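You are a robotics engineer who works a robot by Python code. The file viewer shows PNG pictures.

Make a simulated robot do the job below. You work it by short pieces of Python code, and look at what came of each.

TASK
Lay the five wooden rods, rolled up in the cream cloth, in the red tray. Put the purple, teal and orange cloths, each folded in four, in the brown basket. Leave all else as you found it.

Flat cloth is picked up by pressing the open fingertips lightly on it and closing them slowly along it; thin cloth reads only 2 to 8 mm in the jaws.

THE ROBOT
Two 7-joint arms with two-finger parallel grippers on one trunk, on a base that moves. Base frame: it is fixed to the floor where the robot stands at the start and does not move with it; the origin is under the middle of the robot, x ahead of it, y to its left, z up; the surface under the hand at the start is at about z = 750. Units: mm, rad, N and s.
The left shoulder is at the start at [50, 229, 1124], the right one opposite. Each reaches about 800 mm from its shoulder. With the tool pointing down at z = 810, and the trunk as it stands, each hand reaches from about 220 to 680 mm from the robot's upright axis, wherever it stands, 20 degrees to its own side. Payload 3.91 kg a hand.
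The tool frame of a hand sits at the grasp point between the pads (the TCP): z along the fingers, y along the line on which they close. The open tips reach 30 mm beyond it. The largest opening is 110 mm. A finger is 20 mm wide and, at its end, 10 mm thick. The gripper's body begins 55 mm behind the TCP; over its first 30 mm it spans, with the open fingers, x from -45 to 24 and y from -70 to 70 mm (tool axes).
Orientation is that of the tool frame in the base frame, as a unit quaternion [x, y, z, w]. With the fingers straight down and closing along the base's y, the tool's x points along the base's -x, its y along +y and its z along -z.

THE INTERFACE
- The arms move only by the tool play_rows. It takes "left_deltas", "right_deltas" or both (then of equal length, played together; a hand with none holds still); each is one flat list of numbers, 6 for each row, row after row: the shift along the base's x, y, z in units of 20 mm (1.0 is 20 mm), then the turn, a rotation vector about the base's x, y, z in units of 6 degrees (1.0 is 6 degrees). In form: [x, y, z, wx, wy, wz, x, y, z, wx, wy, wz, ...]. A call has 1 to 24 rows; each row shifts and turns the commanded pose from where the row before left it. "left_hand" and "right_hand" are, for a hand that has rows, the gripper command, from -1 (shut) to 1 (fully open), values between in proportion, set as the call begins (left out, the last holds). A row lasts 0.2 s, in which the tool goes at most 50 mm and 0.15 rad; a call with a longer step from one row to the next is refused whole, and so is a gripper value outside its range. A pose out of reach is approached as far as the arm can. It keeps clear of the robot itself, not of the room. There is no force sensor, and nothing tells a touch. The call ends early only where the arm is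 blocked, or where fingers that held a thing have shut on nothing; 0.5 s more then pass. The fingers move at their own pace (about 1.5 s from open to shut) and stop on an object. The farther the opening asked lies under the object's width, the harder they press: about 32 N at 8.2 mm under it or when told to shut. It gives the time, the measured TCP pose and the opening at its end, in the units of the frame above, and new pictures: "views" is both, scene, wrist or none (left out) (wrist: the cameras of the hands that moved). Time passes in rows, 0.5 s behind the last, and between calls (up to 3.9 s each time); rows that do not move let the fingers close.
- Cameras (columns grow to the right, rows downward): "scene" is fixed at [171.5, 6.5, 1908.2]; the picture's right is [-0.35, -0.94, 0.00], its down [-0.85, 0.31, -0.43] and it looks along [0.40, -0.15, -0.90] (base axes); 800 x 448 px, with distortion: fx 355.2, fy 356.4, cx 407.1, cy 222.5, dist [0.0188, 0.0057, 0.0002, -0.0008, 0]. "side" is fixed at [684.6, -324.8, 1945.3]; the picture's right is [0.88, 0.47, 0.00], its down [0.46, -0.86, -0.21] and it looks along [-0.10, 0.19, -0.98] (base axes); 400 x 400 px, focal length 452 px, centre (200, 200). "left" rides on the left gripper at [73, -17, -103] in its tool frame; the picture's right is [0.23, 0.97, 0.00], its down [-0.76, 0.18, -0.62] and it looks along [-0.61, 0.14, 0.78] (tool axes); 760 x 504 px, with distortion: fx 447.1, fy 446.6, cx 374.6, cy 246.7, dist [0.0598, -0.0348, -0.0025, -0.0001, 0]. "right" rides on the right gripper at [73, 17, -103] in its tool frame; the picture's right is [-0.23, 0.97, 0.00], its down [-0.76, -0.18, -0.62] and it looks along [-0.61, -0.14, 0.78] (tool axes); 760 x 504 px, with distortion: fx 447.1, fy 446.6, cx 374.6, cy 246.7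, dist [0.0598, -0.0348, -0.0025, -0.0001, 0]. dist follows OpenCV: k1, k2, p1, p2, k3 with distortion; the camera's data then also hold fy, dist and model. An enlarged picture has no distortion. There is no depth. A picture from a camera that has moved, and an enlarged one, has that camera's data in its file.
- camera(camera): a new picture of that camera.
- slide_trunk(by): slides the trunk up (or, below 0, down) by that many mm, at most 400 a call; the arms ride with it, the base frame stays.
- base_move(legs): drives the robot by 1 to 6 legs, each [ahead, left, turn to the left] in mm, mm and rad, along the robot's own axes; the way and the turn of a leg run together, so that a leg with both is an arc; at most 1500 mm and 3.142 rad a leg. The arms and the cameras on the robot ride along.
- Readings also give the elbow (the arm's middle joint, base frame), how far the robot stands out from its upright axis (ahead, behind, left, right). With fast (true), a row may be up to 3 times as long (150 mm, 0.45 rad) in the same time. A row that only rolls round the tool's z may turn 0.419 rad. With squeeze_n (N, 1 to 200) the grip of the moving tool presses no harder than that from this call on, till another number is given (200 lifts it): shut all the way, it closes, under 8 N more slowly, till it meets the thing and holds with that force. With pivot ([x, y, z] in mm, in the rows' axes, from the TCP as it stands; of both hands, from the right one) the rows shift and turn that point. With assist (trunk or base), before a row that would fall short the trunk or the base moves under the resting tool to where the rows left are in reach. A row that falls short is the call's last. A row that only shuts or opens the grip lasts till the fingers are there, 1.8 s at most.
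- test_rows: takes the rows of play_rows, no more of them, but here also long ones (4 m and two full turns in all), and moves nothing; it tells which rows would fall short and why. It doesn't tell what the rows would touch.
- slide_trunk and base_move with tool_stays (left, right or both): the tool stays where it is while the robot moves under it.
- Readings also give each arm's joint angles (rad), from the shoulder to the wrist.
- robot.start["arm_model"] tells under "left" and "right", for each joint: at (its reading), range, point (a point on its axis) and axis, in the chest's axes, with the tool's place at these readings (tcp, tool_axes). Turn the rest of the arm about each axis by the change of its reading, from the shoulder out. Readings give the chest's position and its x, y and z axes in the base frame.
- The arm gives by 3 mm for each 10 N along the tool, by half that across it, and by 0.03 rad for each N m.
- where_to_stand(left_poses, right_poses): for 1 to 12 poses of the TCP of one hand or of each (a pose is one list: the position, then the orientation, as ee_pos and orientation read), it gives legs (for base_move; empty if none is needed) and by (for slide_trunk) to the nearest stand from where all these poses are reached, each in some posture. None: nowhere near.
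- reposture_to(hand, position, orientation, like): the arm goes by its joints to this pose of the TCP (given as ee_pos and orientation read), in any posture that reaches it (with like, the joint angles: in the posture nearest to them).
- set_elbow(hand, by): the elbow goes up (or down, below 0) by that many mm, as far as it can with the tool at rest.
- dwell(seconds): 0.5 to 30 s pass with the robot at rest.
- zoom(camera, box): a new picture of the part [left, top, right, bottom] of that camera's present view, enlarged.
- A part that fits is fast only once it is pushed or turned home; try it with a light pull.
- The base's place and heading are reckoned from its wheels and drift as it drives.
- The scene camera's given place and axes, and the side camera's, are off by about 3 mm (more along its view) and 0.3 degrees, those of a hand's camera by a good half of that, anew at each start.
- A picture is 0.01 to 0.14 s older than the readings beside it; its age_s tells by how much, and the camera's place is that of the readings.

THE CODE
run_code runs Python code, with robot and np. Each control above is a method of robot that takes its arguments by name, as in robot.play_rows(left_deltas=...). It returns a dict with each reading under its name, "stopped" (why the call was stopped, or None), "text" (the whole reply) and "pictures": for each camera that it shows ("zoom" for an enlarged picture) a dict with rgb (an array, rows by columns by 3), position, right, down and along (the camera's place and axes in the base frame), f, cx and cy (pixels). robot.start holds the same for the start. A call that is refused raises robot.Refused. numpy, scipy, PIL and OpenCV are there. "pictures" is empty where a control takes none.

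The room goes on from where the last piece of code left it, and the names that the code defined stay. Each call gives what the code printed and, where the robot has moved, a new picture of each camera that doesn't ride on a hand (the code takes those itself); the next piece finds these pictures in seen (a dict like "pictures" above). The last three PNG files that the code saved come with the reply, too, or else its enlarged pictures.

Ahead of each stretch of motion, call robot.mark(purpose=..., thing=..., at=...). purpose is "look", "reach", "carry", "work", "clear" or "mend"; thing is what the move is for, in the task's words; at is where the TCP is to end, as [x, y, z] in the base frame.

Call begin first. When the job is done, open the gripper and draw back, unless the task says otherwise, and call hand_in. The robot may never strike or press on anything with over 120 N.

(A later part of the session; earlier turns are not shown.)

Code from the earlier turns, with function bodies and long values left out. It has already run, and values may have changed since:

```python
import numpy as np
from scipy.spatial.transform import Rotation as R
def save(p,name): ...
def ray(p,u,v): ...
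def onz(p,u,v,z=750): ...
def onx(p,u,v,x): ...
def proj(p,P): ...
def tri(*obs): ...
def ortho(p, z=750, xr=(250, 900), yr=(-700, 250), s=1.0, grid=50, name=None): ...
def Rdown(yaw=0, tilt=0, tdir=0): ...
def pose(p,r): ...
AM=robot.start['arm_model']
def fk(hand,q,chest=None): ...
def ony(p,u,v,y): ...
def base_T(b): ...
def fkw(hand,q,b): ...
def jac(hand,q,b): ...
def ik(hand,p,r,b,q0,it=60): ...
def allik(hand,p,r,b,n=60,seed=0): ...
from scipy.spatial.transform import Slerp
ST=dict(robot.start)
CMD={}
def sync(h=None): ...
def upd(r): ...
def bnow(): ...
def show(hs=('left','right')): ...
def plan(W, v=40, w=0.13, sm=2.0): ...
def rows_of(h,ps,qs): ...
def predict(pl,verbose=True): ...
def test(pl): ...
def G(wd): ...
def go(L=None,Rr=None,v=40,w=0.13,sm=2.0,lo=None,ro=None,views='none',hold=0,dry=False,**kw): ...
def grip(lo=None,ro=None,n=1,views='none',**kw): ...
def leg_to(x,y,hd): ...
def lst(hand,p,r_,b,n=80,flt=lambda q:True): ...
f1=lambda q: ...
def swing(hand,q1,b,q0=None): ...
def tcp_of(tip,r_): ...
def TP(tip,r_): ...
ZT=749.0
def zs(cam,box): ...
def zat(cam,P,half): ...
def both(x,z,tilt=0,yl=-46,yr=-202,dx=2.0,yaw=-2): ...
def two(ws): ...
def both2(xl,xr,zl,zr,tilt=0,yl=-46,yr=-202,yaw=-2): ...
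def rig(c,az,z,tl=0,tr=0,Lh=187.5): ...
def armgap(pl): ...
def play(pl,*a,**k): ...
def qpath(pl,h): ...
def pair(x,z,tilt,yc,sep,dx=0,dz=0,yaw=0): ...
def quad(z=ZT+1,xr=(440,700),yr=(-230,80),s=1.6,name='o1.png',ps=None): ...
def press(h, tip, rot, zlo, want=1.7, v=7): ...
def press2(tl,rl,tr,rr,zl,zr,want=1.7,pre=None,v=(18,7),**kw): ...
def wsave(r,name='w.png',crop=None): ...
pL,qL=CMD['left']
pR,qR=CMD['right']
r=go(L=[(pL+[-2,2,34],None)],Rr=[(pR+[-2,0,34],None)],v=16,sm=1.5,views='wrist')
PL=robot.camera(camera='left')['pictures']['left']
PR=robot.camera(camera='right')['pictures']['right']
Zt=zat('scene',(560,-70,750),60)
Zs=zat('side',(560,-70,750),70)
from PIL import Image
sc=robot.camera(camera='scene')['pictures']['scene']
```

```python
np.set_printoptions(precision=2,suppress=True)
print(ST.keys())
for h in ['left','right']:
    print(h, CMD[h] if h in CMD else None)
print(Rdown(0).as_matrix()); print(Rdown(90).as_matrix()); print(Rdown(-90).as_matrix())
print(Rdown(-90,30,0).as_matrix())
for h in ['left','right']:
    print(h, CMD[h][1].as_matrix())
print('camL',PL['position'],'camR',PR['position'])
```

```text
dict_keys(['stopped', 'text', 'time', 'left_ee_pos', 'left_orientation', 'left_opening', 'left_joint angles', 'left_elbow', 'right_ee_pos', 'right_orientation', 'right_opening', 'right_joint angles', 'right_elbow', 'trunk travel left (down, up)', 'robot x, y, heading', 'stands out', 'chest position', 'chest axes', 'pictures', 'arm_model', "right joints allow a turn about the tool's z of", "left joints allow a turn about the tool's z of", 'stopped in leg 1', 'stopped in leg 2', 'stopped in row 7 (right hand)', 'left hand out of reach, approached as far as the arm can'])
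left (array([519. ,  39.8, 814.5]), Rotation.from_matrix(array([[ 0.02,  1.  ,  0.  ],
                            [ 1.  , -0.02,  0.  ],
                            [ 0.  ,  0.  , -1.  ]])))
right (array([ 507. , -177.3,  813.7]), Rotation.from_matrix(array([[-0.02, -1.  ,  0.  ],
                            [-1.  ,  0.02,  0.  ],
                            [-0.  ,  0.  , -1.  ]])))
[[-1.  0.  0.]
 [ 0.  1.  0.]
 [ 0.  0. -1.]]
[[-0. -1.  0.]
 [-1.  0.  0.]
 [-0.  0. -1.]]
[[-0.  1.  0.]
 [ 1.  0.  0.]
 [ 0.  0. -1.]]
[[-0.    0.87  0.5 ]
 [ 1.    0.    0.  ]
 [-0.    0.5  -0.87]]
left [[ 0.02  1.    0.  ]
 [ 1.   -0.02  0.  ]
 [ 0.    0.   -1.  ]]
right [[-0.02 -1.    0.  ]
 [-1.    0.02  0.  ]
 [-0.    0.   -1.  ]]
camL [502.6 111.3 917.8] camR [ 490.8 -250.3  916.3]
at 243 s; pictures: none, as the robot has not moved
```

```python
rP=Rdown(-1)
Lw=[TP([522,75,850],Rdown(-90,15,0)),TP([545,125,930],Rdown(-90,45,0))]
Rw=[TP([528,-135,800],Rdown(50)),TP([552,-73.5,772],rP)]
pl=go(L=Lw,Rr=Rw,v=30,w=0.14,dry=True)
```

```text
pred left rows 14 q [ 1.79  0.78 -1.95  2.21  0.74 -1.27  0.08] elbow [ 322.  407. 1166.] min y 296.0 max err 0.0
pred right rows 14 q [ 0.99  0.2  -1.08  1.29  0.92 -1.71  0.92] elbow [ 355. -299.  963.] min y -414.0 max err 0.0
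test: every row is in reach
at 243 s; pictures: scene, side
```

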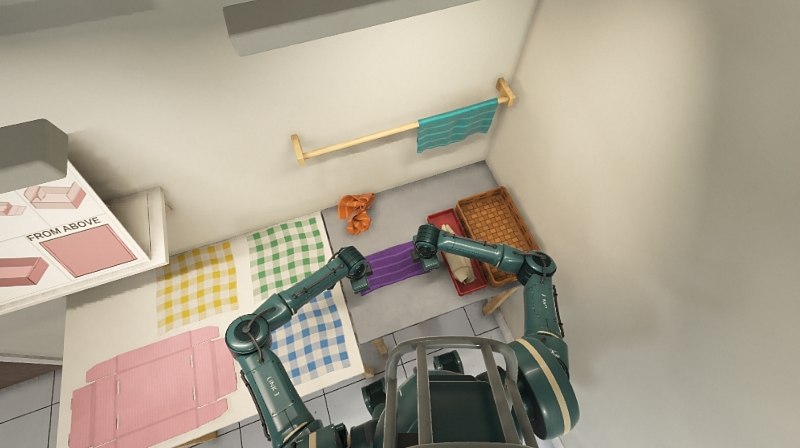

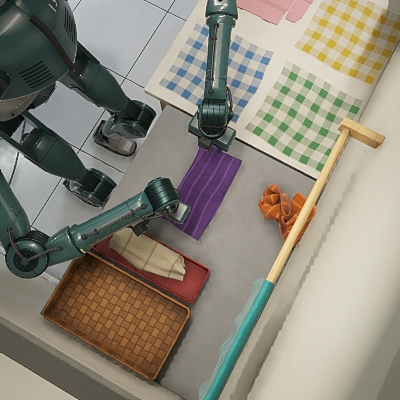

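```python
robot.mark(purpose='reach',thing='purple cloth',at=[552,-73.5,780])
r=play(pl,44,60,'wrist')
show()
PR=r['pictures']['right']
Zt=zat('scene',(560,-70,750),60); Zs=zat('side',(560,-70,750),70)
ortho(PR,z=752,xr=(450,660),yr=(-230,80),s=3.0,grid=25,name='o1.png')
save(PR,'w.png')
```

```text
left [523.6 126.2 952.4] err [-0.2  1.2  1.2] rot err [-0.4 -0.  -0.2] open 44.5 elbow [320.1, 408.9, 1166.8] q [ 1.79  0.78 -1.95  2.22  0.74 -1.25  0.08]
right [552.6 -73.3 801.1] err [ 0.6  0.2 -0.9] rot err [ 0.5 -0.2  0.2] open 59.7 elbow [355.1, -300.0, 960.9] q [ 0.99  0.2  -1.08  1.3   0.92 -1.7   0.92]
t 246.6 base [43.3, -25.1, 0.003] chest [42.6, -26.8, 1123.3] stopped None
at 247 s; pictures: scene, side, o1.png, w.png
```

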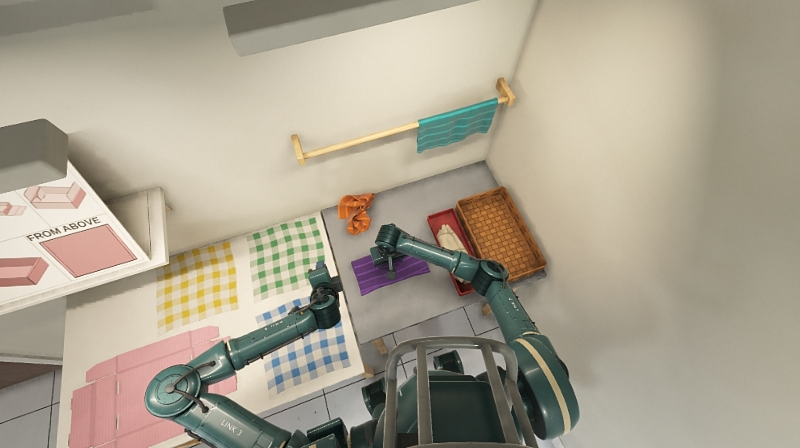

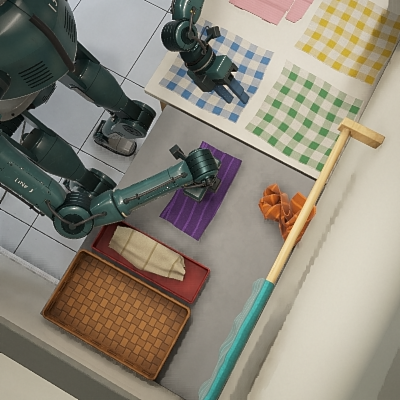

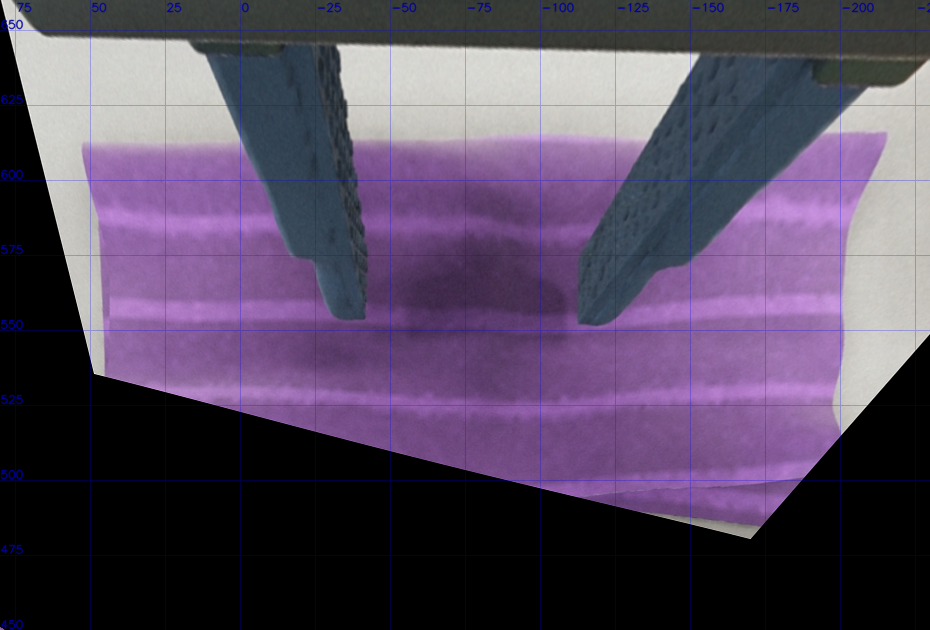

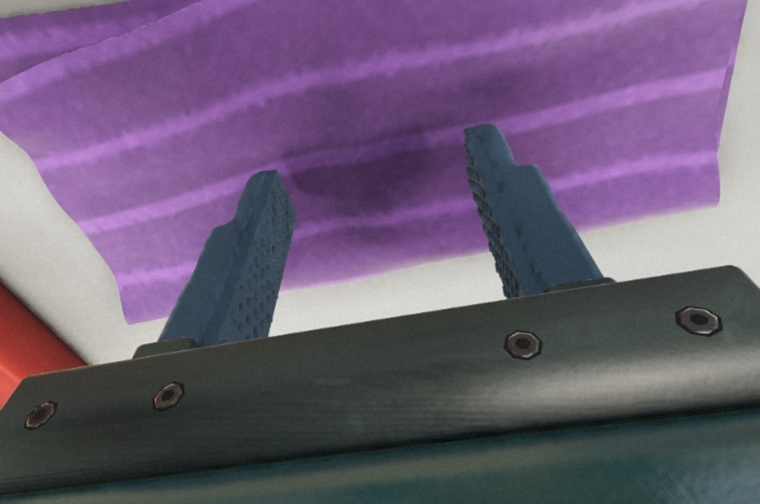

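```python
robot.mark(purpose='reach',thing='purple cloth',at=[552,-77.5,779])
e0=ST['right_ee_pos'][2]-CMD['right'][0][2]
go(Rr=[TP([552,-77.5,761],rP),TP([552,-77.5,749.6],rP)],v=[10,7],sm=1.2)
print('give',ST['right_ee_pos'][2]-CMD['right'][0][2]-min(e0,0), ST['right_ee_pos'])
show(('right',))
```

```text
give 1.3999999999999773 [552.5, -77.6, 780.1]
right [552.5 -77.6 780.1] err [ 0.5 -0.1  0.5] rot err [ 0.3 -0.3  0.4] open 59.7 elbow [350.1, -300.9, 954.0] q [ 0.96  0.2  -1.09  1.27  0.9  -1.66  0.9 ]
t 247.7 base [43.3, -25.0, 0.003] chest [42.4, -26.8, 1123.4] stopped None
at 248 s; pictures: scene, side
```

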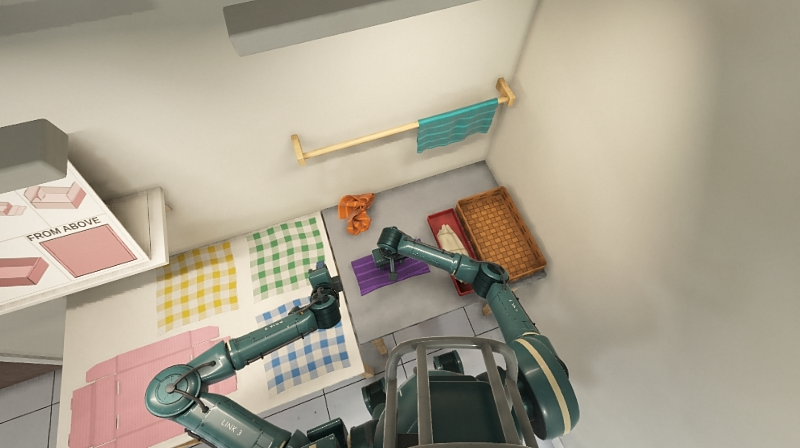

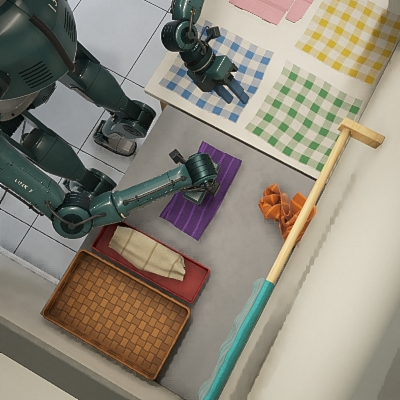

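```python
go(Rr=[TP([552,-77.5,748.8],rP)],v=6,sm=.5)
show(('right',))
r=grip(ro=0,squeeze_n=7.5)
print(ST['right_opening'],ST['time'])
r=grip(ro=0,squeeze_n=28,views='wrist')
show(('right',))
PR=r['pictures']['right']; save(PR,'w.png')
```

```text
right [552.6 -77.5 780. ] err [0.6 0.  1.2] rot err [ 0.3 -0.3  0.4] open 59.7 elbow [350.1, -300.9, 954.0] q [ 0.96  0.2  -1.09  1.27  0.9  -1.66  0.9 ]
t 248.2 base [43.3, -25.0, 0.003] chest [42.4, -26.8, 1123.3] stopped None
11.5 252.2
right [552.8 -76.5 779.7] err [0.8 1.  0.9] rot err [ 0.3 -0.5  0.5] open 3.1 elbow [350.2, -300.1, 954.1] q [ 0.96  0.2  -1.09  1.27  0.9  -1.66  0.9 ]
t 252.7 base [43.3, -25.0, 0.003] chest [42.4, -26.8, 1123.3] stopped None
at 253 s; pictures: scene, side, w.png
```

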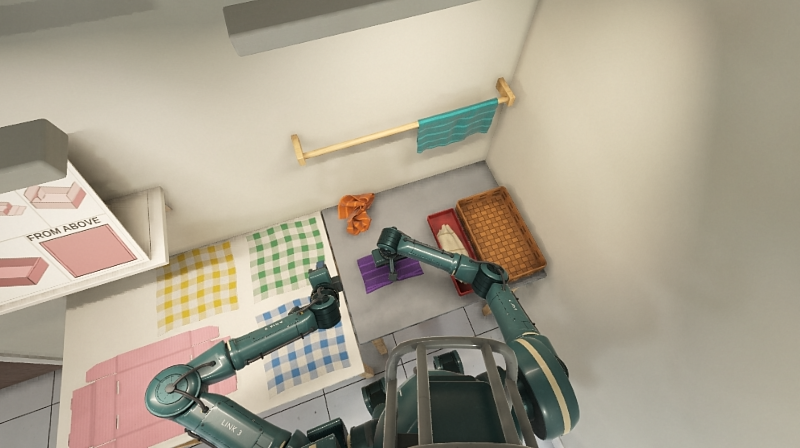

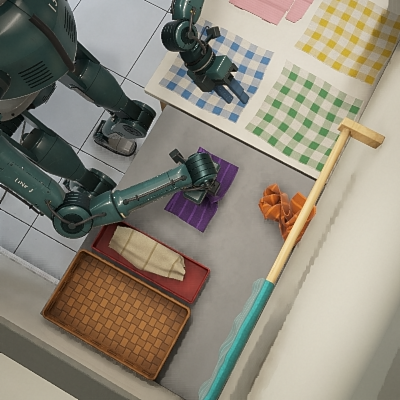

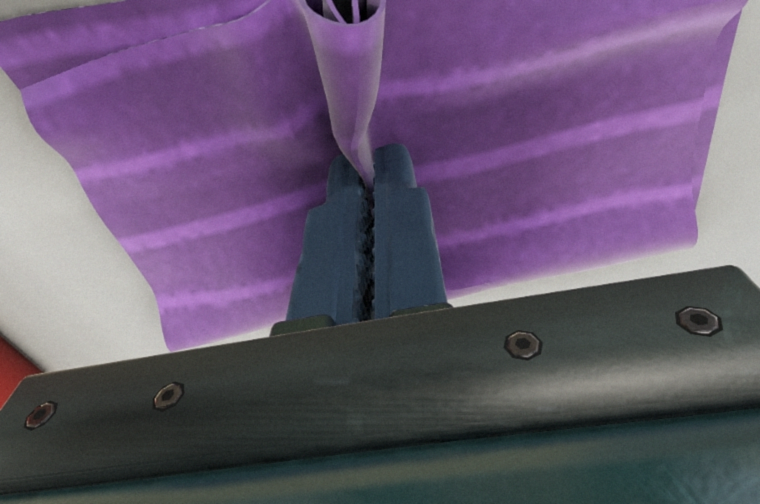

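```python
robot.mark(purpose='work',thing='purple cloth (second fold)',at=[552,-77.5,915])
r=go(Rr=[TP([552,-77.5,792],rP)],v=12,sm=1.0,views='wrist')
show(('right',))
PR=r['pictures']['right']; PL=robot.camera(camera='left')['pictures']['left']
Image.fromarray(np.hstack([PL['rgb'],PR['rgb']])).save('w.png')
Zt=zat('scene',(552,-77,770),45); Zs=zat('side',(552,-77,770),55)
Image.fromarray(np.hstack([np.array(Image.fromarray(Zt['rgb']).resize((600,600))),np.array(Image.fromarray(Zs['rgb']).resize((600,600)))])).save('z.png')
```

```text
right [552.8 -77.  821.8] err [ 0.8  0.5 -0.2] rot err [0.3 0.1 0.3] open 3.1 elbow [359.1, -304.0, 970.0] q [ 1.02  0.22 -1.07  1.33  0.96 -1.74  0.93]
t 254.2 base [43.3, -25.0, 0.003] chest [42.7, -26.8, 1123.7] stopped None
at 254 s; pictures: scene, side, w.png, z.png
```

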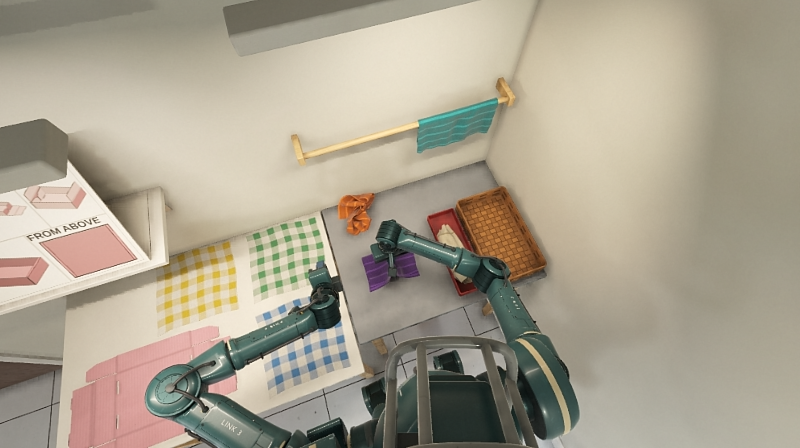

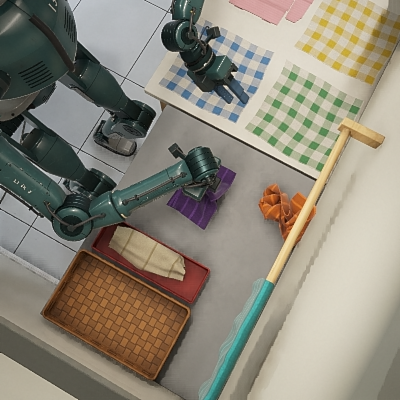

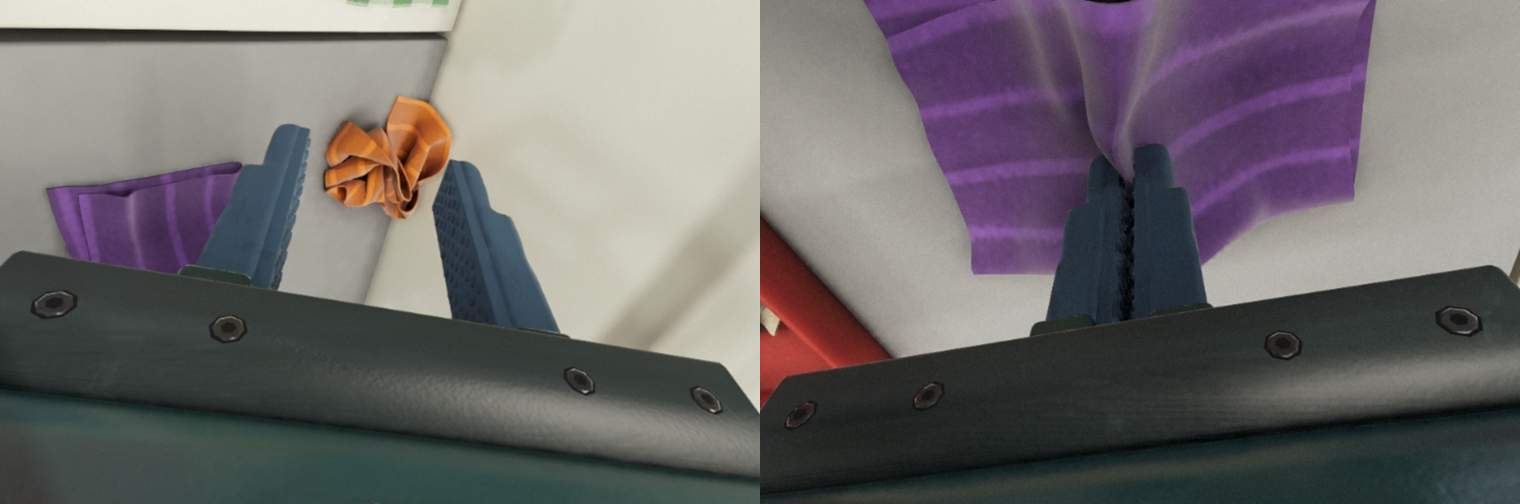

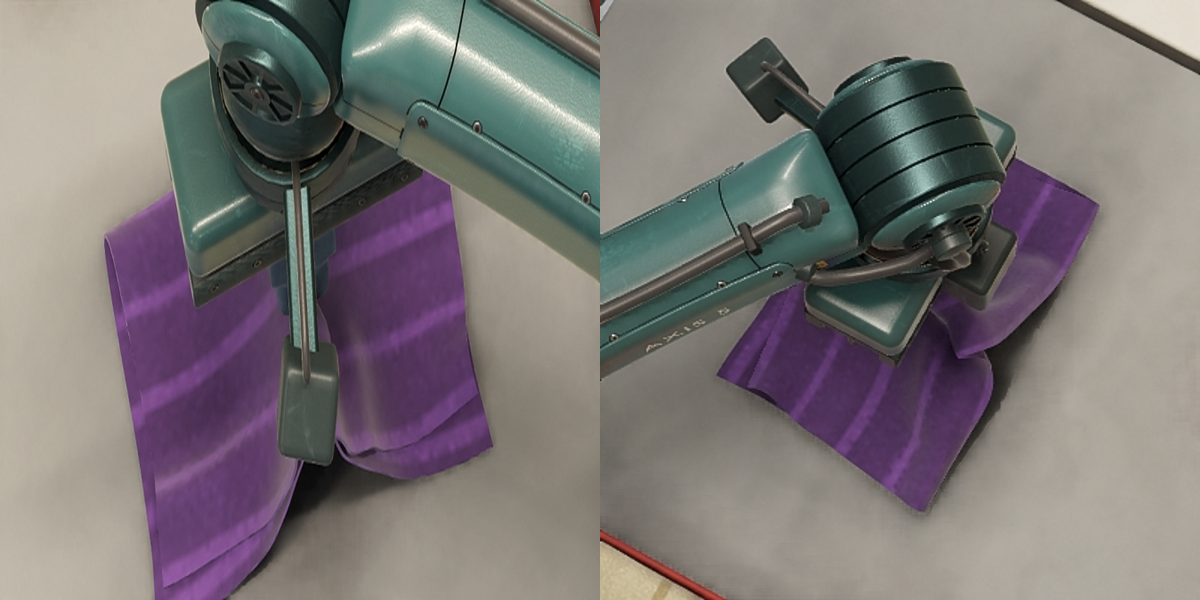

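```python
YB=-457
Wc=[TP([552,-77.5,880],rP),TP([565,-160,935],Rdown(-25,5,0)),TP([600,-340,945],Rdown(-70,18,0)),TP([615,YB,925],Rdown(-90,25,0))]
Wl=[TP([622,YB,862],Rdown(-90,30,0)),TP([603,YB,828],Rdown(-90,36,0)),TP([575,YB,795],Rdown(-90,43,0)),TP([548,YB,774],Rdown(-90,48,0))]
pl=go(Rr=Wc,v=[20,35,40,30],dry=True)
```

```text
pred right rows 20 q [ 0.82  0.9  -0.39  1.5   0.95 -1.6   1.75] elbow [ 250. -494. 1001.] min y -494.0 max err 0.0
test: every row is in reach
at 254 s; pictures: scene, side
```

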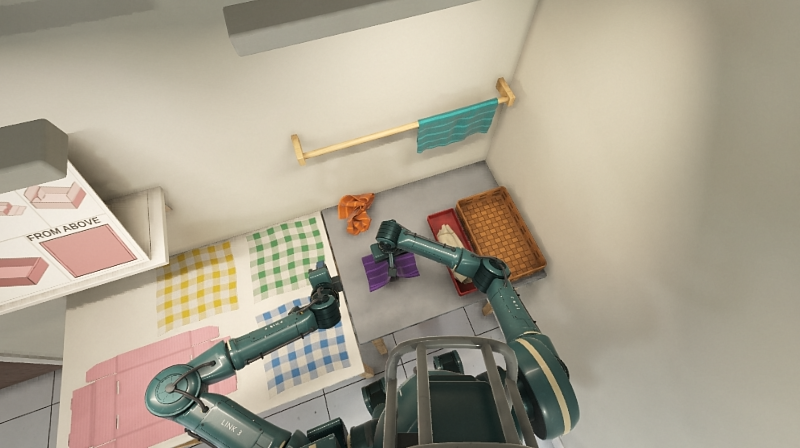

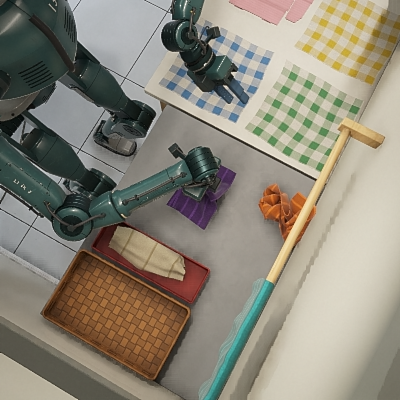

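```python
def family(hand,p,r_,b,q0,n=40,step=0.06):
    rg=np.array(AM[hand]['range']); q,e,pts=ik(hand,p,r_,b,q0); out=[]
    for sg in (1,-1):
        qq=q.copy(); prev=None; lst=[]
        for k in range(n):
            J,t,Rt,pts=jac(hand,qq,b); nv=np.linalg.svd(J)[2][-1]
            if prev is None: nv=nv*sg*np.sign(nv[2])
            elif nv@prev<0: nv=-nv
            prev=nv; q2=qq+nv*step
            if (q2<rg[:,0]).any() or (q2>rg[:,1]).any(): break
            qq,e,pts=ik(hand,p,r_,b,q2); lst.append((qq.copy(),pts[3].copy()))
        out=(lst[::-1]+out) if sg==1 else out+lst
    return out
b=bnow(); print(b)
q0=np.array([0.82,0.9,-0.39,1.5,0.95,-1.6,1.75])
for w in [Wc[-1],Wl[0],Wl[-1]]:
    print(w[0].round(0))
    for q,e in family('right',w[0],w[1],b,q0)[::5]: print('  ',q.round(2),e.round(0))
print('now')
for q,e in family('right',CMD['right'][0],CMD['right'][1],b,np.array(ST['right_joint angles']))[::4]: print('  ',q.round(2),e.round(0))
```

```text
[42.7, -26.8, 0.0011999994240004975, 1123.7]
[ 602. -457.  952.]
   [ 1.02 -0.06  0.78  1.5  -0.46 -1.87  0.76] [ 364. -250.  973.]
   [ 0.93  0.04  0.64  1.5  -0.28 -1.92  0.89] [ 351. -279.  953.]
   [ 0.86  0.14  0.5   1.5  -0.09 -1.94  1.03] [ 337. -310.  939.]
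   [ 0.81  0.26  0.37  1.5   0.1  -1.94  1.17] [ 321. -342.  932.]
   [ 0.77  0.38  0.24  1.5   0.29 -1.91  1.31] [ 306. -376.  932.]
   [ 0.74  0.51  0.1   1.5   0.47 -1.86  1.44] [ 290. -410.  939.]
   [ 0.74  0.65 -0.04  1.5   0.65 -1.79  1.56] [ 275. -442.  954.]
   [ 0.76  0.78 -0.2   1.5   0.81 -1.7   1.67] [ 261. -471.  976.]
   [ 0.83  0.93 -0.43  1.5   0.98 -1.58  1.76] [ 248. -498. 1007.]
   [ 0.93  1.02 -0.63  1.5   1.1  -1.48  1.82] [ 241. -514. 1034.]
   [ 1.06  1.09 -0.85  1.5   1.19 -1.39  1.86] [ 236. -524. 1059.]
   [ 1.21  1.14 -1.08  1.5   1.28 -1.31  1.89] [ 233. -530. 1082.]
   [ 1.38  1.17 -1.31  1.5   1.35 -1.24  1.91] [ 232. -533. 1102.]
   [ 1.55  1.18 -1.54  1.5   1.41 -1.17  1.92] [ 231. -534. 1121.]
   [ 1.72  1.17 -1.76  1.5   1.48 -1.1   1.93] [ 232. -533. 1140.]
   [ 1.88  1.15 -1.99  1.5   1.55 -1.03  1.94] [ 233. -531. 1160.]
[ 607. -457.  888.]
   [ 0.9  -0.11  0.87  1.52 -0.36 -1.67  0.72] [ 343. -235.  940.]
   [ 0.8  -0.02  0.71  1.52 -0.19 -1.71  0.85] [ 326. -263.  918.]
   [ 0.72  0.09  0.56  1.52 -0.03 -1.73  1.  ] [ 308. -295.  903.]
   [ 0.65  0.22  0.42  1.52  0.14 -1.72  1.14] [ 290. -330.  895.]
   [ 0.6   0.35  0.28  1.52  0.31 -1.69  1.29] [ 272. -367.  895.]
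   [ 0.57  0.49  0.14  1.52  0.48 -1.63  1.42] [ 256. -404.  904.]
   [ 0.55  0.63 -0.01  1.52  0.63 -1.55  1.55] [ 242. -439.  922.]
   [ 0.57  0.77 -0.18  1.52  0.78 -1.46  1.66] [ 231. -470.  946.]
   [ 0.64  0.93 -0.4   1.52  0.93 -1.33  1.77] [ 223. -499.  981.]
   [ 0.74  1.03 -0.61  1.52  1.03 -1.23  1.84] [ 220. -515. 1010.]
   [ 0.87  1.1  -0.83  1.52  1.11 -1.15  1.89] [ 220. -525. 1036.]
   [ 1.03  1.15 -1.06  1.52  1.18 -1.07  1.93] [ 221. -531. 1058.]
   [ 1.19  1.18 -1.29  1.52  1.24 -1.    1.96] [ 223. -534. 1078.]
   [ 1.37  1.19 -1.52  1.52  1.3  -0.94  1.99] [ 225. -536. 1097.]
   [ 1.54  1.18 -1.75  1.52  1.35 -0.87  2.01] [ 228. -535. 1116.]
   [ 1.71  1.16 -1.98  1.52  1.41 -0.8   2.02] [ 233. -533. 1135.]
[ 526. -457.  794.]
   [ 0.43 -0.2   0.96  1.81  0.22 -1.41  0.58] [ 231. -209.  849.]
   [ 0.3  -0.1   0.81  1.81  0.32 -1.37  0.74] [ 198. -239.  832.]
   [ 0.19  0.02  0.67  1.81  0.42 -1.31  0.91] [ 166. -276.  822.]
   [ 0.09  0.17  0.53  1.81  0.5  -1.23  1.08] [ 137. -318.  823.]
   [ 0.01  0.33  0.41  1.81  0.57 -1.13  1.25] [ 113. -363.  833.]
   [-0.06  0.49  0.29  1.81  0.63 -1.03  1.42] [  96. -407.  853.]
   [-0.11  0.66  0.17  1.81  0.67 -0.92  1.59] [  87. -450.  881.]
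   [-0.13  0.83  0.05  1.81  0.69 -0.81  1.77] [  85. -486.  916.]
   [-0.12  1.02 -0.11  1.81  0.67 -0.68  2.  ] [  93. -519.  959.]
   [-0.07  1.16 -0.28  1.81  0.62 -0.6   2.18] [ 104. -537.  993.]
   [ 0.04  1.25 -0.46  1.81  0.57 -0.54  2.35] [ 115. -548. 1020.]
   [ 0.18  1.32 -0.66  1.81  0.51 -0.5   2.49] [ 125. -553. 1039.]
   [ 0.35  1.36 -0.87  1.81  0.45 -0.47  2.6 ] [ 133. -556. 1053.]
   [ 0.53  1.38 -1.08  1.81  0.41 -0.45  2.69] [ 139. -557. 1064.]
   [ 0.72  1.4  -1.3   1.81  0.36 -0.44  2.77] [ 145. -558. 1073.]
   [ 0.91  1.4  -1.51  1.81  0.32 -0.43  2.84] [ 151. -558. 1081.]
now
   [ 0.71 -0.1  -0.46  1.33  0.25 -2.01  0.55] [ 308. -215.  903.]
   [ 0.76 -0.02 -0.58  1.33  0.41 -1.98  0.64] [ 318. -237.  911.]
   [ 0.81  0.05 -0.7   1.33  0.56 -1.93  0.74] [ 329. -258.  922.]
   [ 0.88  0.12 -0.83  1.33  0.71 -1.87  0.82] [ 340. -277.  937.]
   [ 0.96  0.18 -0.97  1.33  0.85 -1.81  0.89] [ 351. -294.  955.]
   [ 1.06  0.24 -1.15  1.33  1.02 -1.71  0.97] [ 364. -310.  982.]
   [ 1.15  0.27 -1.29  1.33  1.14 -1.62  1.01] [ 373. -319. 1006.]
   [ 1.25  0.29 -1.45  1.33  1.27 -1.53  1.05] [ 381. -324. 1031.]
   [ 1.35  0.29 -1.6   1.33  1.39 -1.43  1.07] [ 388. -326. 1057.]
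   [ 1.45  0.28 -1.75  1.33  1.51 -1.33  1.08] [ 394. -323. 1083.]
   [ 1.55  0.26 -1.9   1.33  1.63 -1.24  1.08] [ 397. -316. 1109.]
   [ 1.64  0.22 -2.05  1.33  1.76 -1.14  1.07] [ 399. -306. 1134.]
   [ 1.72  0.17 -2.19  1.33  1.89 -1.04  1.04] [ 400. -292. 1158.]
   [ 1.79  0.11 -2.33  1.33  2.04 -0.95  1.  ] [ 398. -275. 1178.]
   [ 1.85  0.05 -2.45  1.33  2.19 -0.87  0.94] [ 395. -257. 1196.]
at 254 s; pictures: none, as the robot has not moved
```

```python
def simpath(hand,W,q=None,b=None,p0=None,r0=None,n=8):
    b=bnow() if b is None else b
    q=np.array(ST[hand+'_joint angles']) if q is None else np.array(q)
    if p0 is None: p0,r0=CMD[hand]
    for (p1,r1) in W:
        sl=Slerp([0,1],R.concatenate([r0,r1])); me=0
        for s in np.linspace(0,1,n+1)[1:]:
            q,e,pts=ik(hand,p0+(np.array(p1)-p0)*s,sl(s),b,q); me=max(me,e)
        print('  tip',(np.array(p1)+30*r1.apply([0,0,1])).round(0),'q',q.round(2),'elb',pts[3].round(0),'err',round(me,3))
        p0,r0=np.array(p1),r1
    return q
for XB in (588,445):
    Wc=[TP([552,-77.5,880],rP),TP([552+(XB-552)*.2,-160,930],Rdown(0,5,-90)),TP([XB,-380,940],Rdown(0,15,-90)),TP([XB,-490,920],Rdown(0,20,-90))]
    Wl=[TP([XB,-495,858],Rdown(0,22,-90)),TP([XB,-478,828],Rdown(0,25,-90)),TP([XB,-452,797],Rdown(0,28,-90)),TP([XB,-428,778],Rdown(0,30,-90))]
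    print(XB); simpath('right',Wc+Wl)
```

```text
588
  tip [552. -78. 880.] q [ 1.14  0.21 -1.    1.4   1.04 -1.92  0.99] elb [ 377. -303. 1006.] err 0.0
  tip [ 559. -160.  930.] q [ 1.27  0.39 -1.04  1.46  1.17 -2.01  0.91] elb [ 377. -357. 1048.] err 0.0
  tip [ 588. -380.  940.] q [ 1.34  0.75 -1.1   1.35  1.09 -1.96  0.45] elb [ 328. -454. 1079.] err 0.0
  tip [ 588. -490.  920.] q [ 1.33  0.89 -1.15  1.24  1.   -1.83  0.23] elb [ 299. -484. 1081.] err 0.0
  tip [ 588. -495.  858.] q [ 1.22  0.88 -1.18  1.22  0.95 -1.71  0.27] elb [ 295. -482. 1058.] err 0.0
  tip [ 588. -478.  828.] q [ 1.18  0.83 -1.22  1.23  0.9  -1.68  0.34] elb [ 301. -473. 1045.] err 0.0
  tip [ 588. -452.  797.] q [ 1.13  0.77 -1.26  1.23  0.84 -1.67  0.44] elb [ 310. -457. 1029.] err 0.0
  tip [ 588. -428.  778.] q [ 1.11  0.7  -1.29  1.22  0.8  -1.68  0.5 ] elb [ 318. -442. 1018.] err 0.0
445
  tip [552. -78. 880.] q [ 1.14  0.21 -1.    1.4   1.04 -1.92  0.99] elb [ 377. -303. 1006.] err 0.0
  tip [ 531. -160.  930.] q [ 1.27  0.45 -1.07  1.6   1.25 -2.01  1.02] elb [ 370. -374. 1048.] err 0.0
  tip [ 445. -380.  940.] q [ 1.25  1.13 -1.1   2.02  1.34 -1.99  0.79] elb [ 236. -529. 1087.] err 0.0
  tip [ 445. -490.  920.] q [ 1.2   1.34 -1.13  1.9   1.21 -1.84  0.49] elb [ 179. -553. 1099.] err 0.0
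  tip [ 445. -495.  858.] q [ 1.09  1.32 -1.21  1.89  1.1  -1.7   0.54] elb [ 179. -552. 1086.] err 0.0
  tip [ 445. -478.  828.] q [ 1.04  1.26 -1.26  1.9   1.01 -1.7   0.63] elb [ 194. -545. 1072.] err 0.0
  tip [ 445. -452.  797.] q [ 1.    1.16 -1.31  1.9   0.91 -1.72  0.74] elb [ 215. -532. 1052.] err 0.0
  tip [ 445. -428.  778.] q [ 0.98  1.08 -1.35  1.89  0.86 -1.76  0.82] elb [ 232. -519. 1035.] err 0.0
at 254 s; pictures: none, as the robot has not moved
```

```python
XB=592
def RL(side,fwd): return R.from_euler('y',-fwd,degrees=True)*Rdown(0,side,-90)
print(RL(20,10).apply([0,0,1]))
Wc=[TP([556,-85,875],RL(2,4)),TP([575,-170,922],RL(10,10)),TP([XB,-380,930],RL(20,10)),TP([XB,-485,910],RL(25,5))]
Wl=[TP([XB,-490,858],RL(27,0)),TP([XB,-476,828],RL(28,0)),TP([XB,-452,797],RL(29,0)),TP([XB,-428,778],RL(30,0))]
simpath('right',Wc+Wl)
```

```text
[ 0.16 -0.34 -0.93]
  tip [556. -85. 875.] q [ 1.13  0.24 -1.03  1.45  0.99 -1.9   0.99] elb [ 374. -311. 1004.] err 0.0
  tip [ 575. -170.  922.] q [ 1.22  0.4  -1.03  1.56  0.95 -1.99  0.92] elb [ 371. -360. 1032.] err 0.0
  tip [ 592. -380.  930.] q [ 1.23  0.79 -1.03  1.54  0.91 -1.9   0.56] elb [ 313. -464. 1056.] err 0.0
  tip [ 592. -485.  910.] q [ 1.23  0.89 -1.08  1.35  0.86 -1.81  0.31] elb [ 293. -486. 1063.] err 0.0
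  tip [ 592. -490.  858.] q [ 1.18  0.83 -1.13  1.23  0.83 -1.76  0.28] elb [ 303. -472. 1047.] err 0.0
  tip [ 592. -476.  828.] q [ 1.13  0.79 -1.16  1.22  0.8  -1.73  0.34] elb [ 306. -464. 1034.] err 0.0
  tip [ 592. -452.  797.] q [ 1.09  0.74 -1.18  1.21  0.76 -1.7   0.41] elb [ 312. -450. 1019.] err 0.0
  tip [ 592. -428.  778.] q [ 1.07  0.68 -1.21  1.2   0.73 -1.7   0.46] elb [ 318. -436. 1008.] err 0.0
at 254 s; pictures: none, as the robot has not moved
```

```python
Wc=[TP([554,-80,870],RL(0,3)),TP([572,-170,922],RL(10,7)),TP([XB,-360,930],RL(20,3)),TP([XB,-462,915],RL(25,0))]
pl=go(Rr=Wc,v=[20,35,40,30],dry=True)
robot.mark(purpose='carry',thing='purple cloth',at=[XB,-415,804])
r=play(pl,None,None,'wrist')
show(('right',))
PR=r['pictures']['right']; save(PR,'w.png')
Zt=zat('scene',(XB,-470,850),45); Zs=zat('side',(XB,-470,850),70)
def zz(name='z.png'):
    Image.fromarray(np.hstack([np.array(Image.fromarray(Zt['rgb']).resize((700,700))),np.array(Image.fromarray(Zs['rgb']).resize((700,700)))])).save(name)
zz()
```

```text
pred right rows 17 q [ 1.3   0.82 -1.15  1.29  0.91 -1.89  0.31] elbow [ 312. -470. 1071.] min y -470.0 max err 0.0
test: every row is in reach
right [ 591.8 -448.9  941.3] err [-0.2  0.4 -0.9] rot err [ 0.  -0.1  0.2] open 3.1 elbow [311.0, -477.2, 1107.1] q [ 1.5   0.86 -1.48  1.29  1.11 -1.77  0.39]
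t 258.2 base [43.3, -25.0, 0.003] chest [42.8, -26.7, 1121.3] stopped None
at 259 s; pictures: scene, side, w.png, z.png
```

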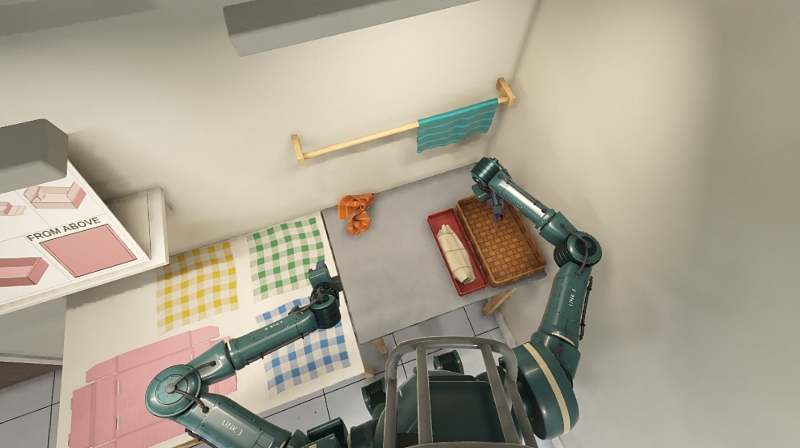

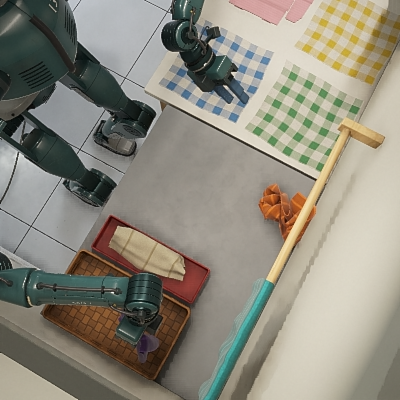

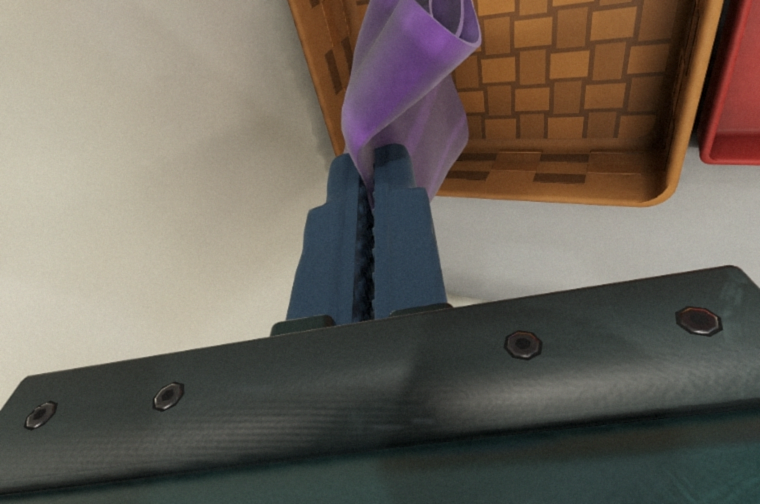

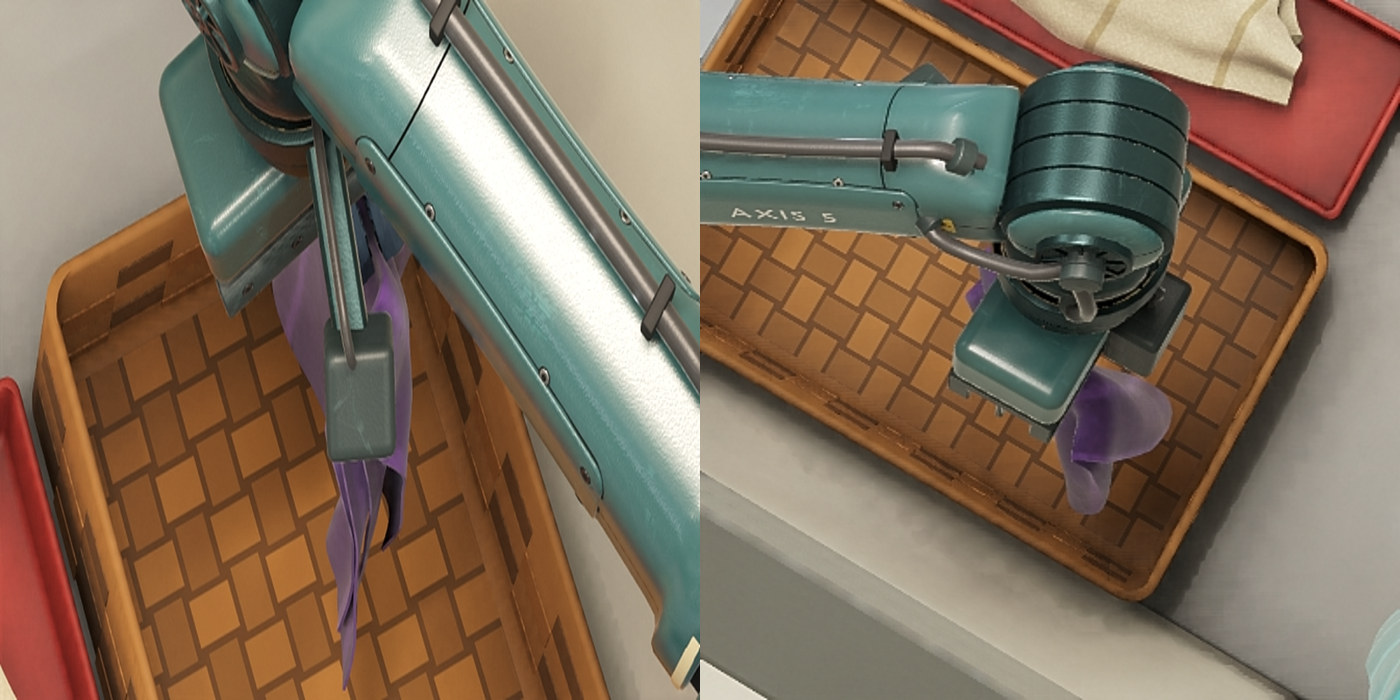

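```python
kt=Zt['rgb'].shape[1]/700; ks=Zs['rgb'].shape[1]/700
for z in (810,825):
    print(z,'scene',[onz(Zt,u*kt,v*kt,z).round(0) for u,v in [(347,688),(385,548),(333,560),(275,290)]])
    print(z,'side',[onz(Zs,u*ks,v*ks,z).round(0) for u,v in [(275,300),(465,410),(388,512),(390,462)]])
print('basket rim corners side',[onz(Zs,u*ks,v*ks,810).round(0) for u,v in [(625,255),(440,595)]])
print('basket floor wrist',[onz(PR,u,v,757).round(0) for u,v in [(660,150),(480,152),(700,20),(670,20)]], 'rim',[onz(PR,u,v,810).round(0) for u,v in [(665,200),(712,20),(300,20),(335,150)]])
```

```text
810 scene [array([ 404., -382.,  810.]), array([ 454., -425.,  810.]), array([ 456., -402.,  810.]), array([ 579., -434.,  810.])]
810 side [array([ 537., -461.,  810.]), array([ 644., -462.,  810.]), array([ 634., -520.,  810.]), array([ 624., -500.,  810.])]
825 scene [array([ 401., -377.,  825.]), array([ 450., -419.,  825.]), array([ 452., -396.,  825.]), array([ 574., -428.,  825.])]
825 side [array([ 539., -459.,  825.]), array([ 644., -460.,  825.]), array([ 635., -517.,  825.]), array([ 624., -497.,  825.])]
basket rim corners side [array([ 677., -362.,  810.]), array([ 674., -541.,  810.])]
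basket floor wrist [array([ 672., -372.,  757.]), array([ 673., -475.,  757.]), array([ 604., -366.,  757.]), array([ 603., -378.,  757.])] rim [array([ 670., -370.,  810.]), array([ 588., -367.,  810.]), array([ 565., -549.,  810.]), array([ 642., -552.,  810.])]
at 259 s; pictures: none, as the robot has not moved
```

```python
print(Zt['rgb'].shape,Zs['rgb'].shape)
def zz(name='z.png',H=600):
    ims=[Image.fromarray(p['rgb']) for p in (Zt,Zs)]
    ims=[i.resize((int(i.width*H/i.height),H)) for i in ims]
    Image.fromarray(np.hstack([np.array(i) for i in ims])).save(name)
    print('scales',[p['rgb'].shape[0]/H for p in (Zt,Zs)],'split at',ims[0].width)
zz()
ku=Zt['rgb'].shape[1]/700; kv=Zt['rgb'].shape[0]/700
for z in (810,825):
    print(z,'scene',[onz(Zt,u*ku,v*kv,z).round(0) for u,v in [(347,688),(385,548),(333,560),(275,290)]])
```

```text
(448, 800, 3) (400, 400, 3)
scales [0.7466666666666667, 0.6666666666666666] split at 1071
810 scene [array([ 527., -443.,  810.]), array([ 555., -476.,  810.]), array([ 560., -453.,  810.]), array([ 637., -462.,  810.])]
825 scene [array([ 522., -437.,  825.]), array([ 550., -469.,  825.]), array([ 555., -447.,  825.]), array([ 631., -456.,  825.])]
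at 259 s; pictures: z.png
```

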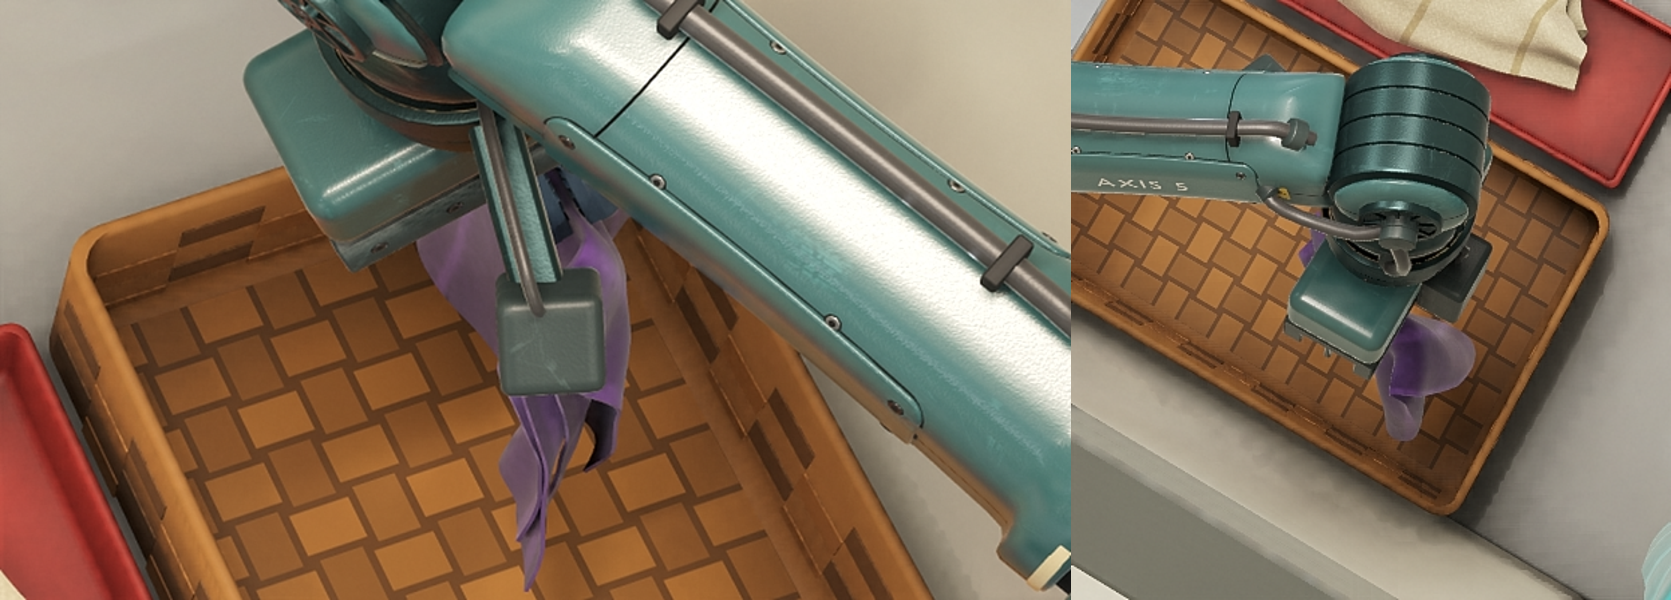

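```python
XB=594
Wl=[TP([XB,-472,885],RL(27,0)),TP([XB,-492,856],RL(29,0)),TP([XB,-478,835],RL(30,0)),TP([XB,-459,815],RL(30,0)),TP([XB,-440,796],RL(30,0)),TP([XB,-425,779],RL(30,0))]
pl=go(Rr=Wl,v=[20,16,14,14,14,12],sm=1.5,dry=True)
r=play(pl,None,None,'wrist')
show(('right',))
PR=r['pictures']['right']; save(PR,'w.png')
Zt=zat('scene',(XB,-460,780),45); Zs=zat('side',(XB,-460,780),60); zz()
```

```text
pred right rows 13 q [ 1.28  0.7  -1.57  1.2   0.98 -1.59  0.57] elbow [ 332. -440. 1049.] min y -476.0 max err 0.0
test: every row is in reach
right [ 594.9 -409.2  803.4] err [ 0.9  0.8 -1.6] rot err [ 0.2 -0.1  0.1] open 3.1 elbow [331.0, -439.1, 1044.0] q [ 1.25  0.7  -1.53  1.19  0.96 -1.59  0.56]
t 261.6 base [43.3, -25.0, 0.003] chest [42.8, -26.8, 1121.4] stopped None
scales [0.7466666666666667, 0.6666666666666666] split at 1071
at 262 s; pictures: scene, side, w.png, z.png
```

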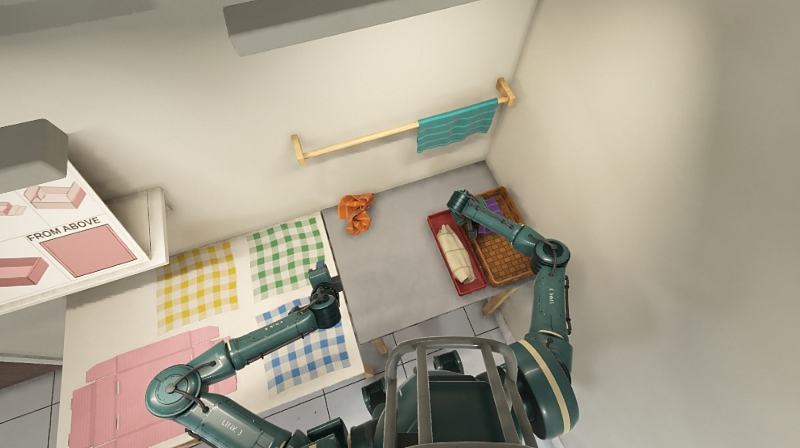

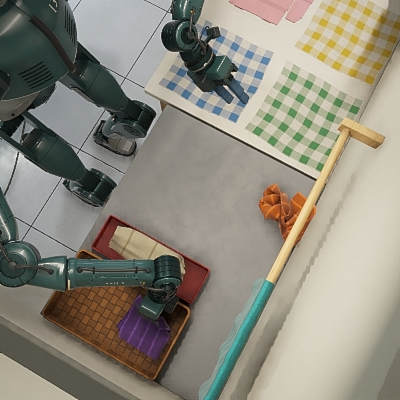

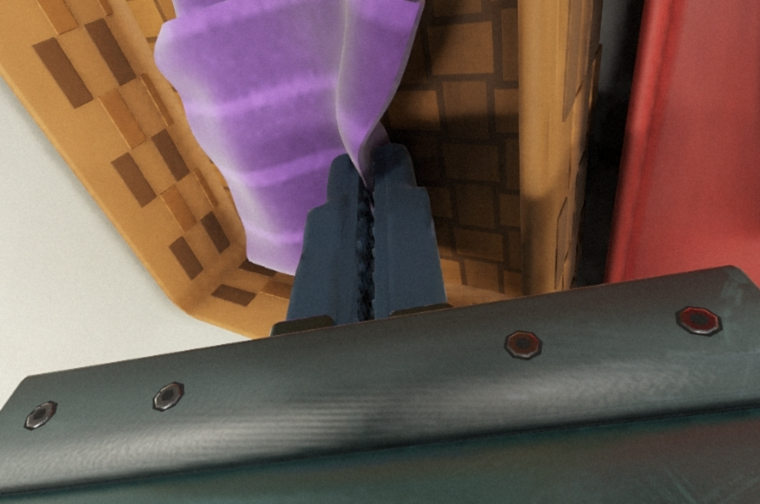

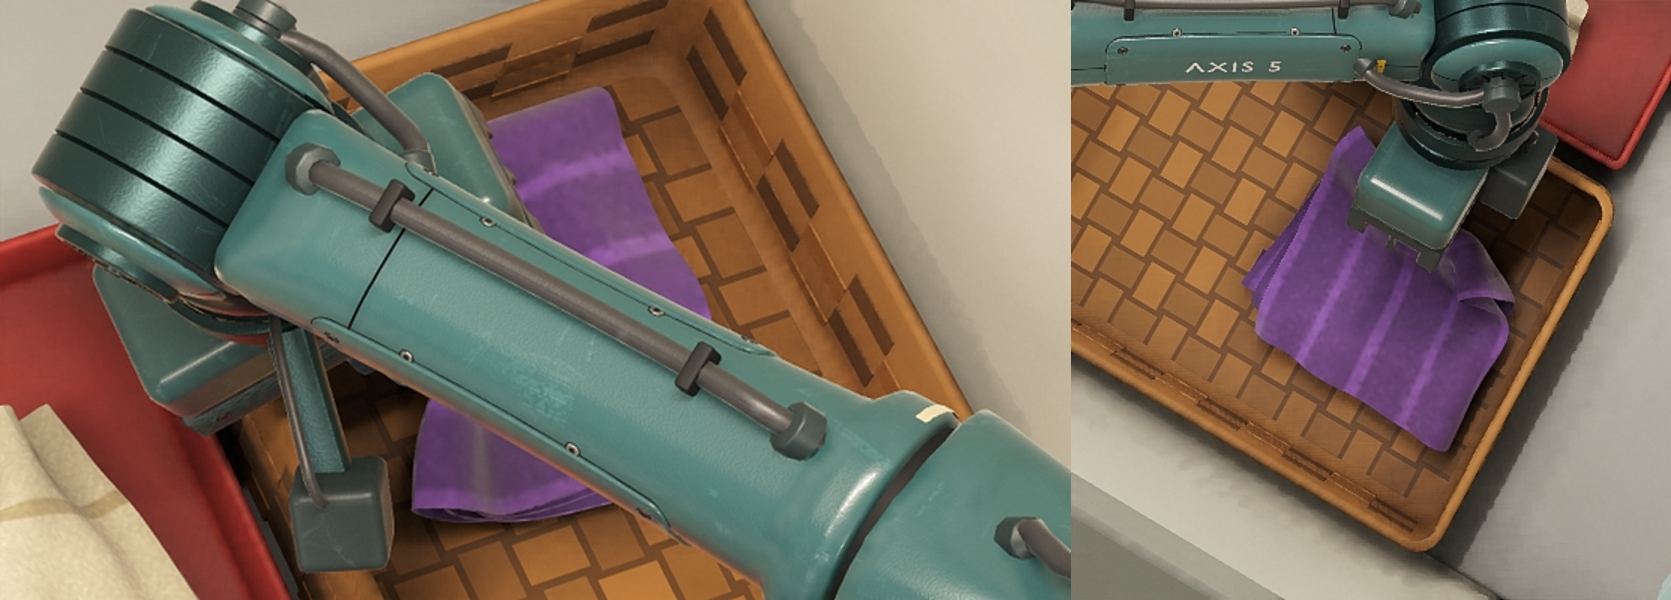

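```python
Zs=zat('side',(620,-450,770),32)
Image.fromarray(Zs['rgb']).resize((900,900),Image.LANCZOS).save('z.png')
k=400/900
ortho(Zs,z=765,xr=(540,700),yr=(-540,-370),s=4.0,grid=25,name='o1.png')
```

```text
at 262 s; pictures: z.png, o1.png
```

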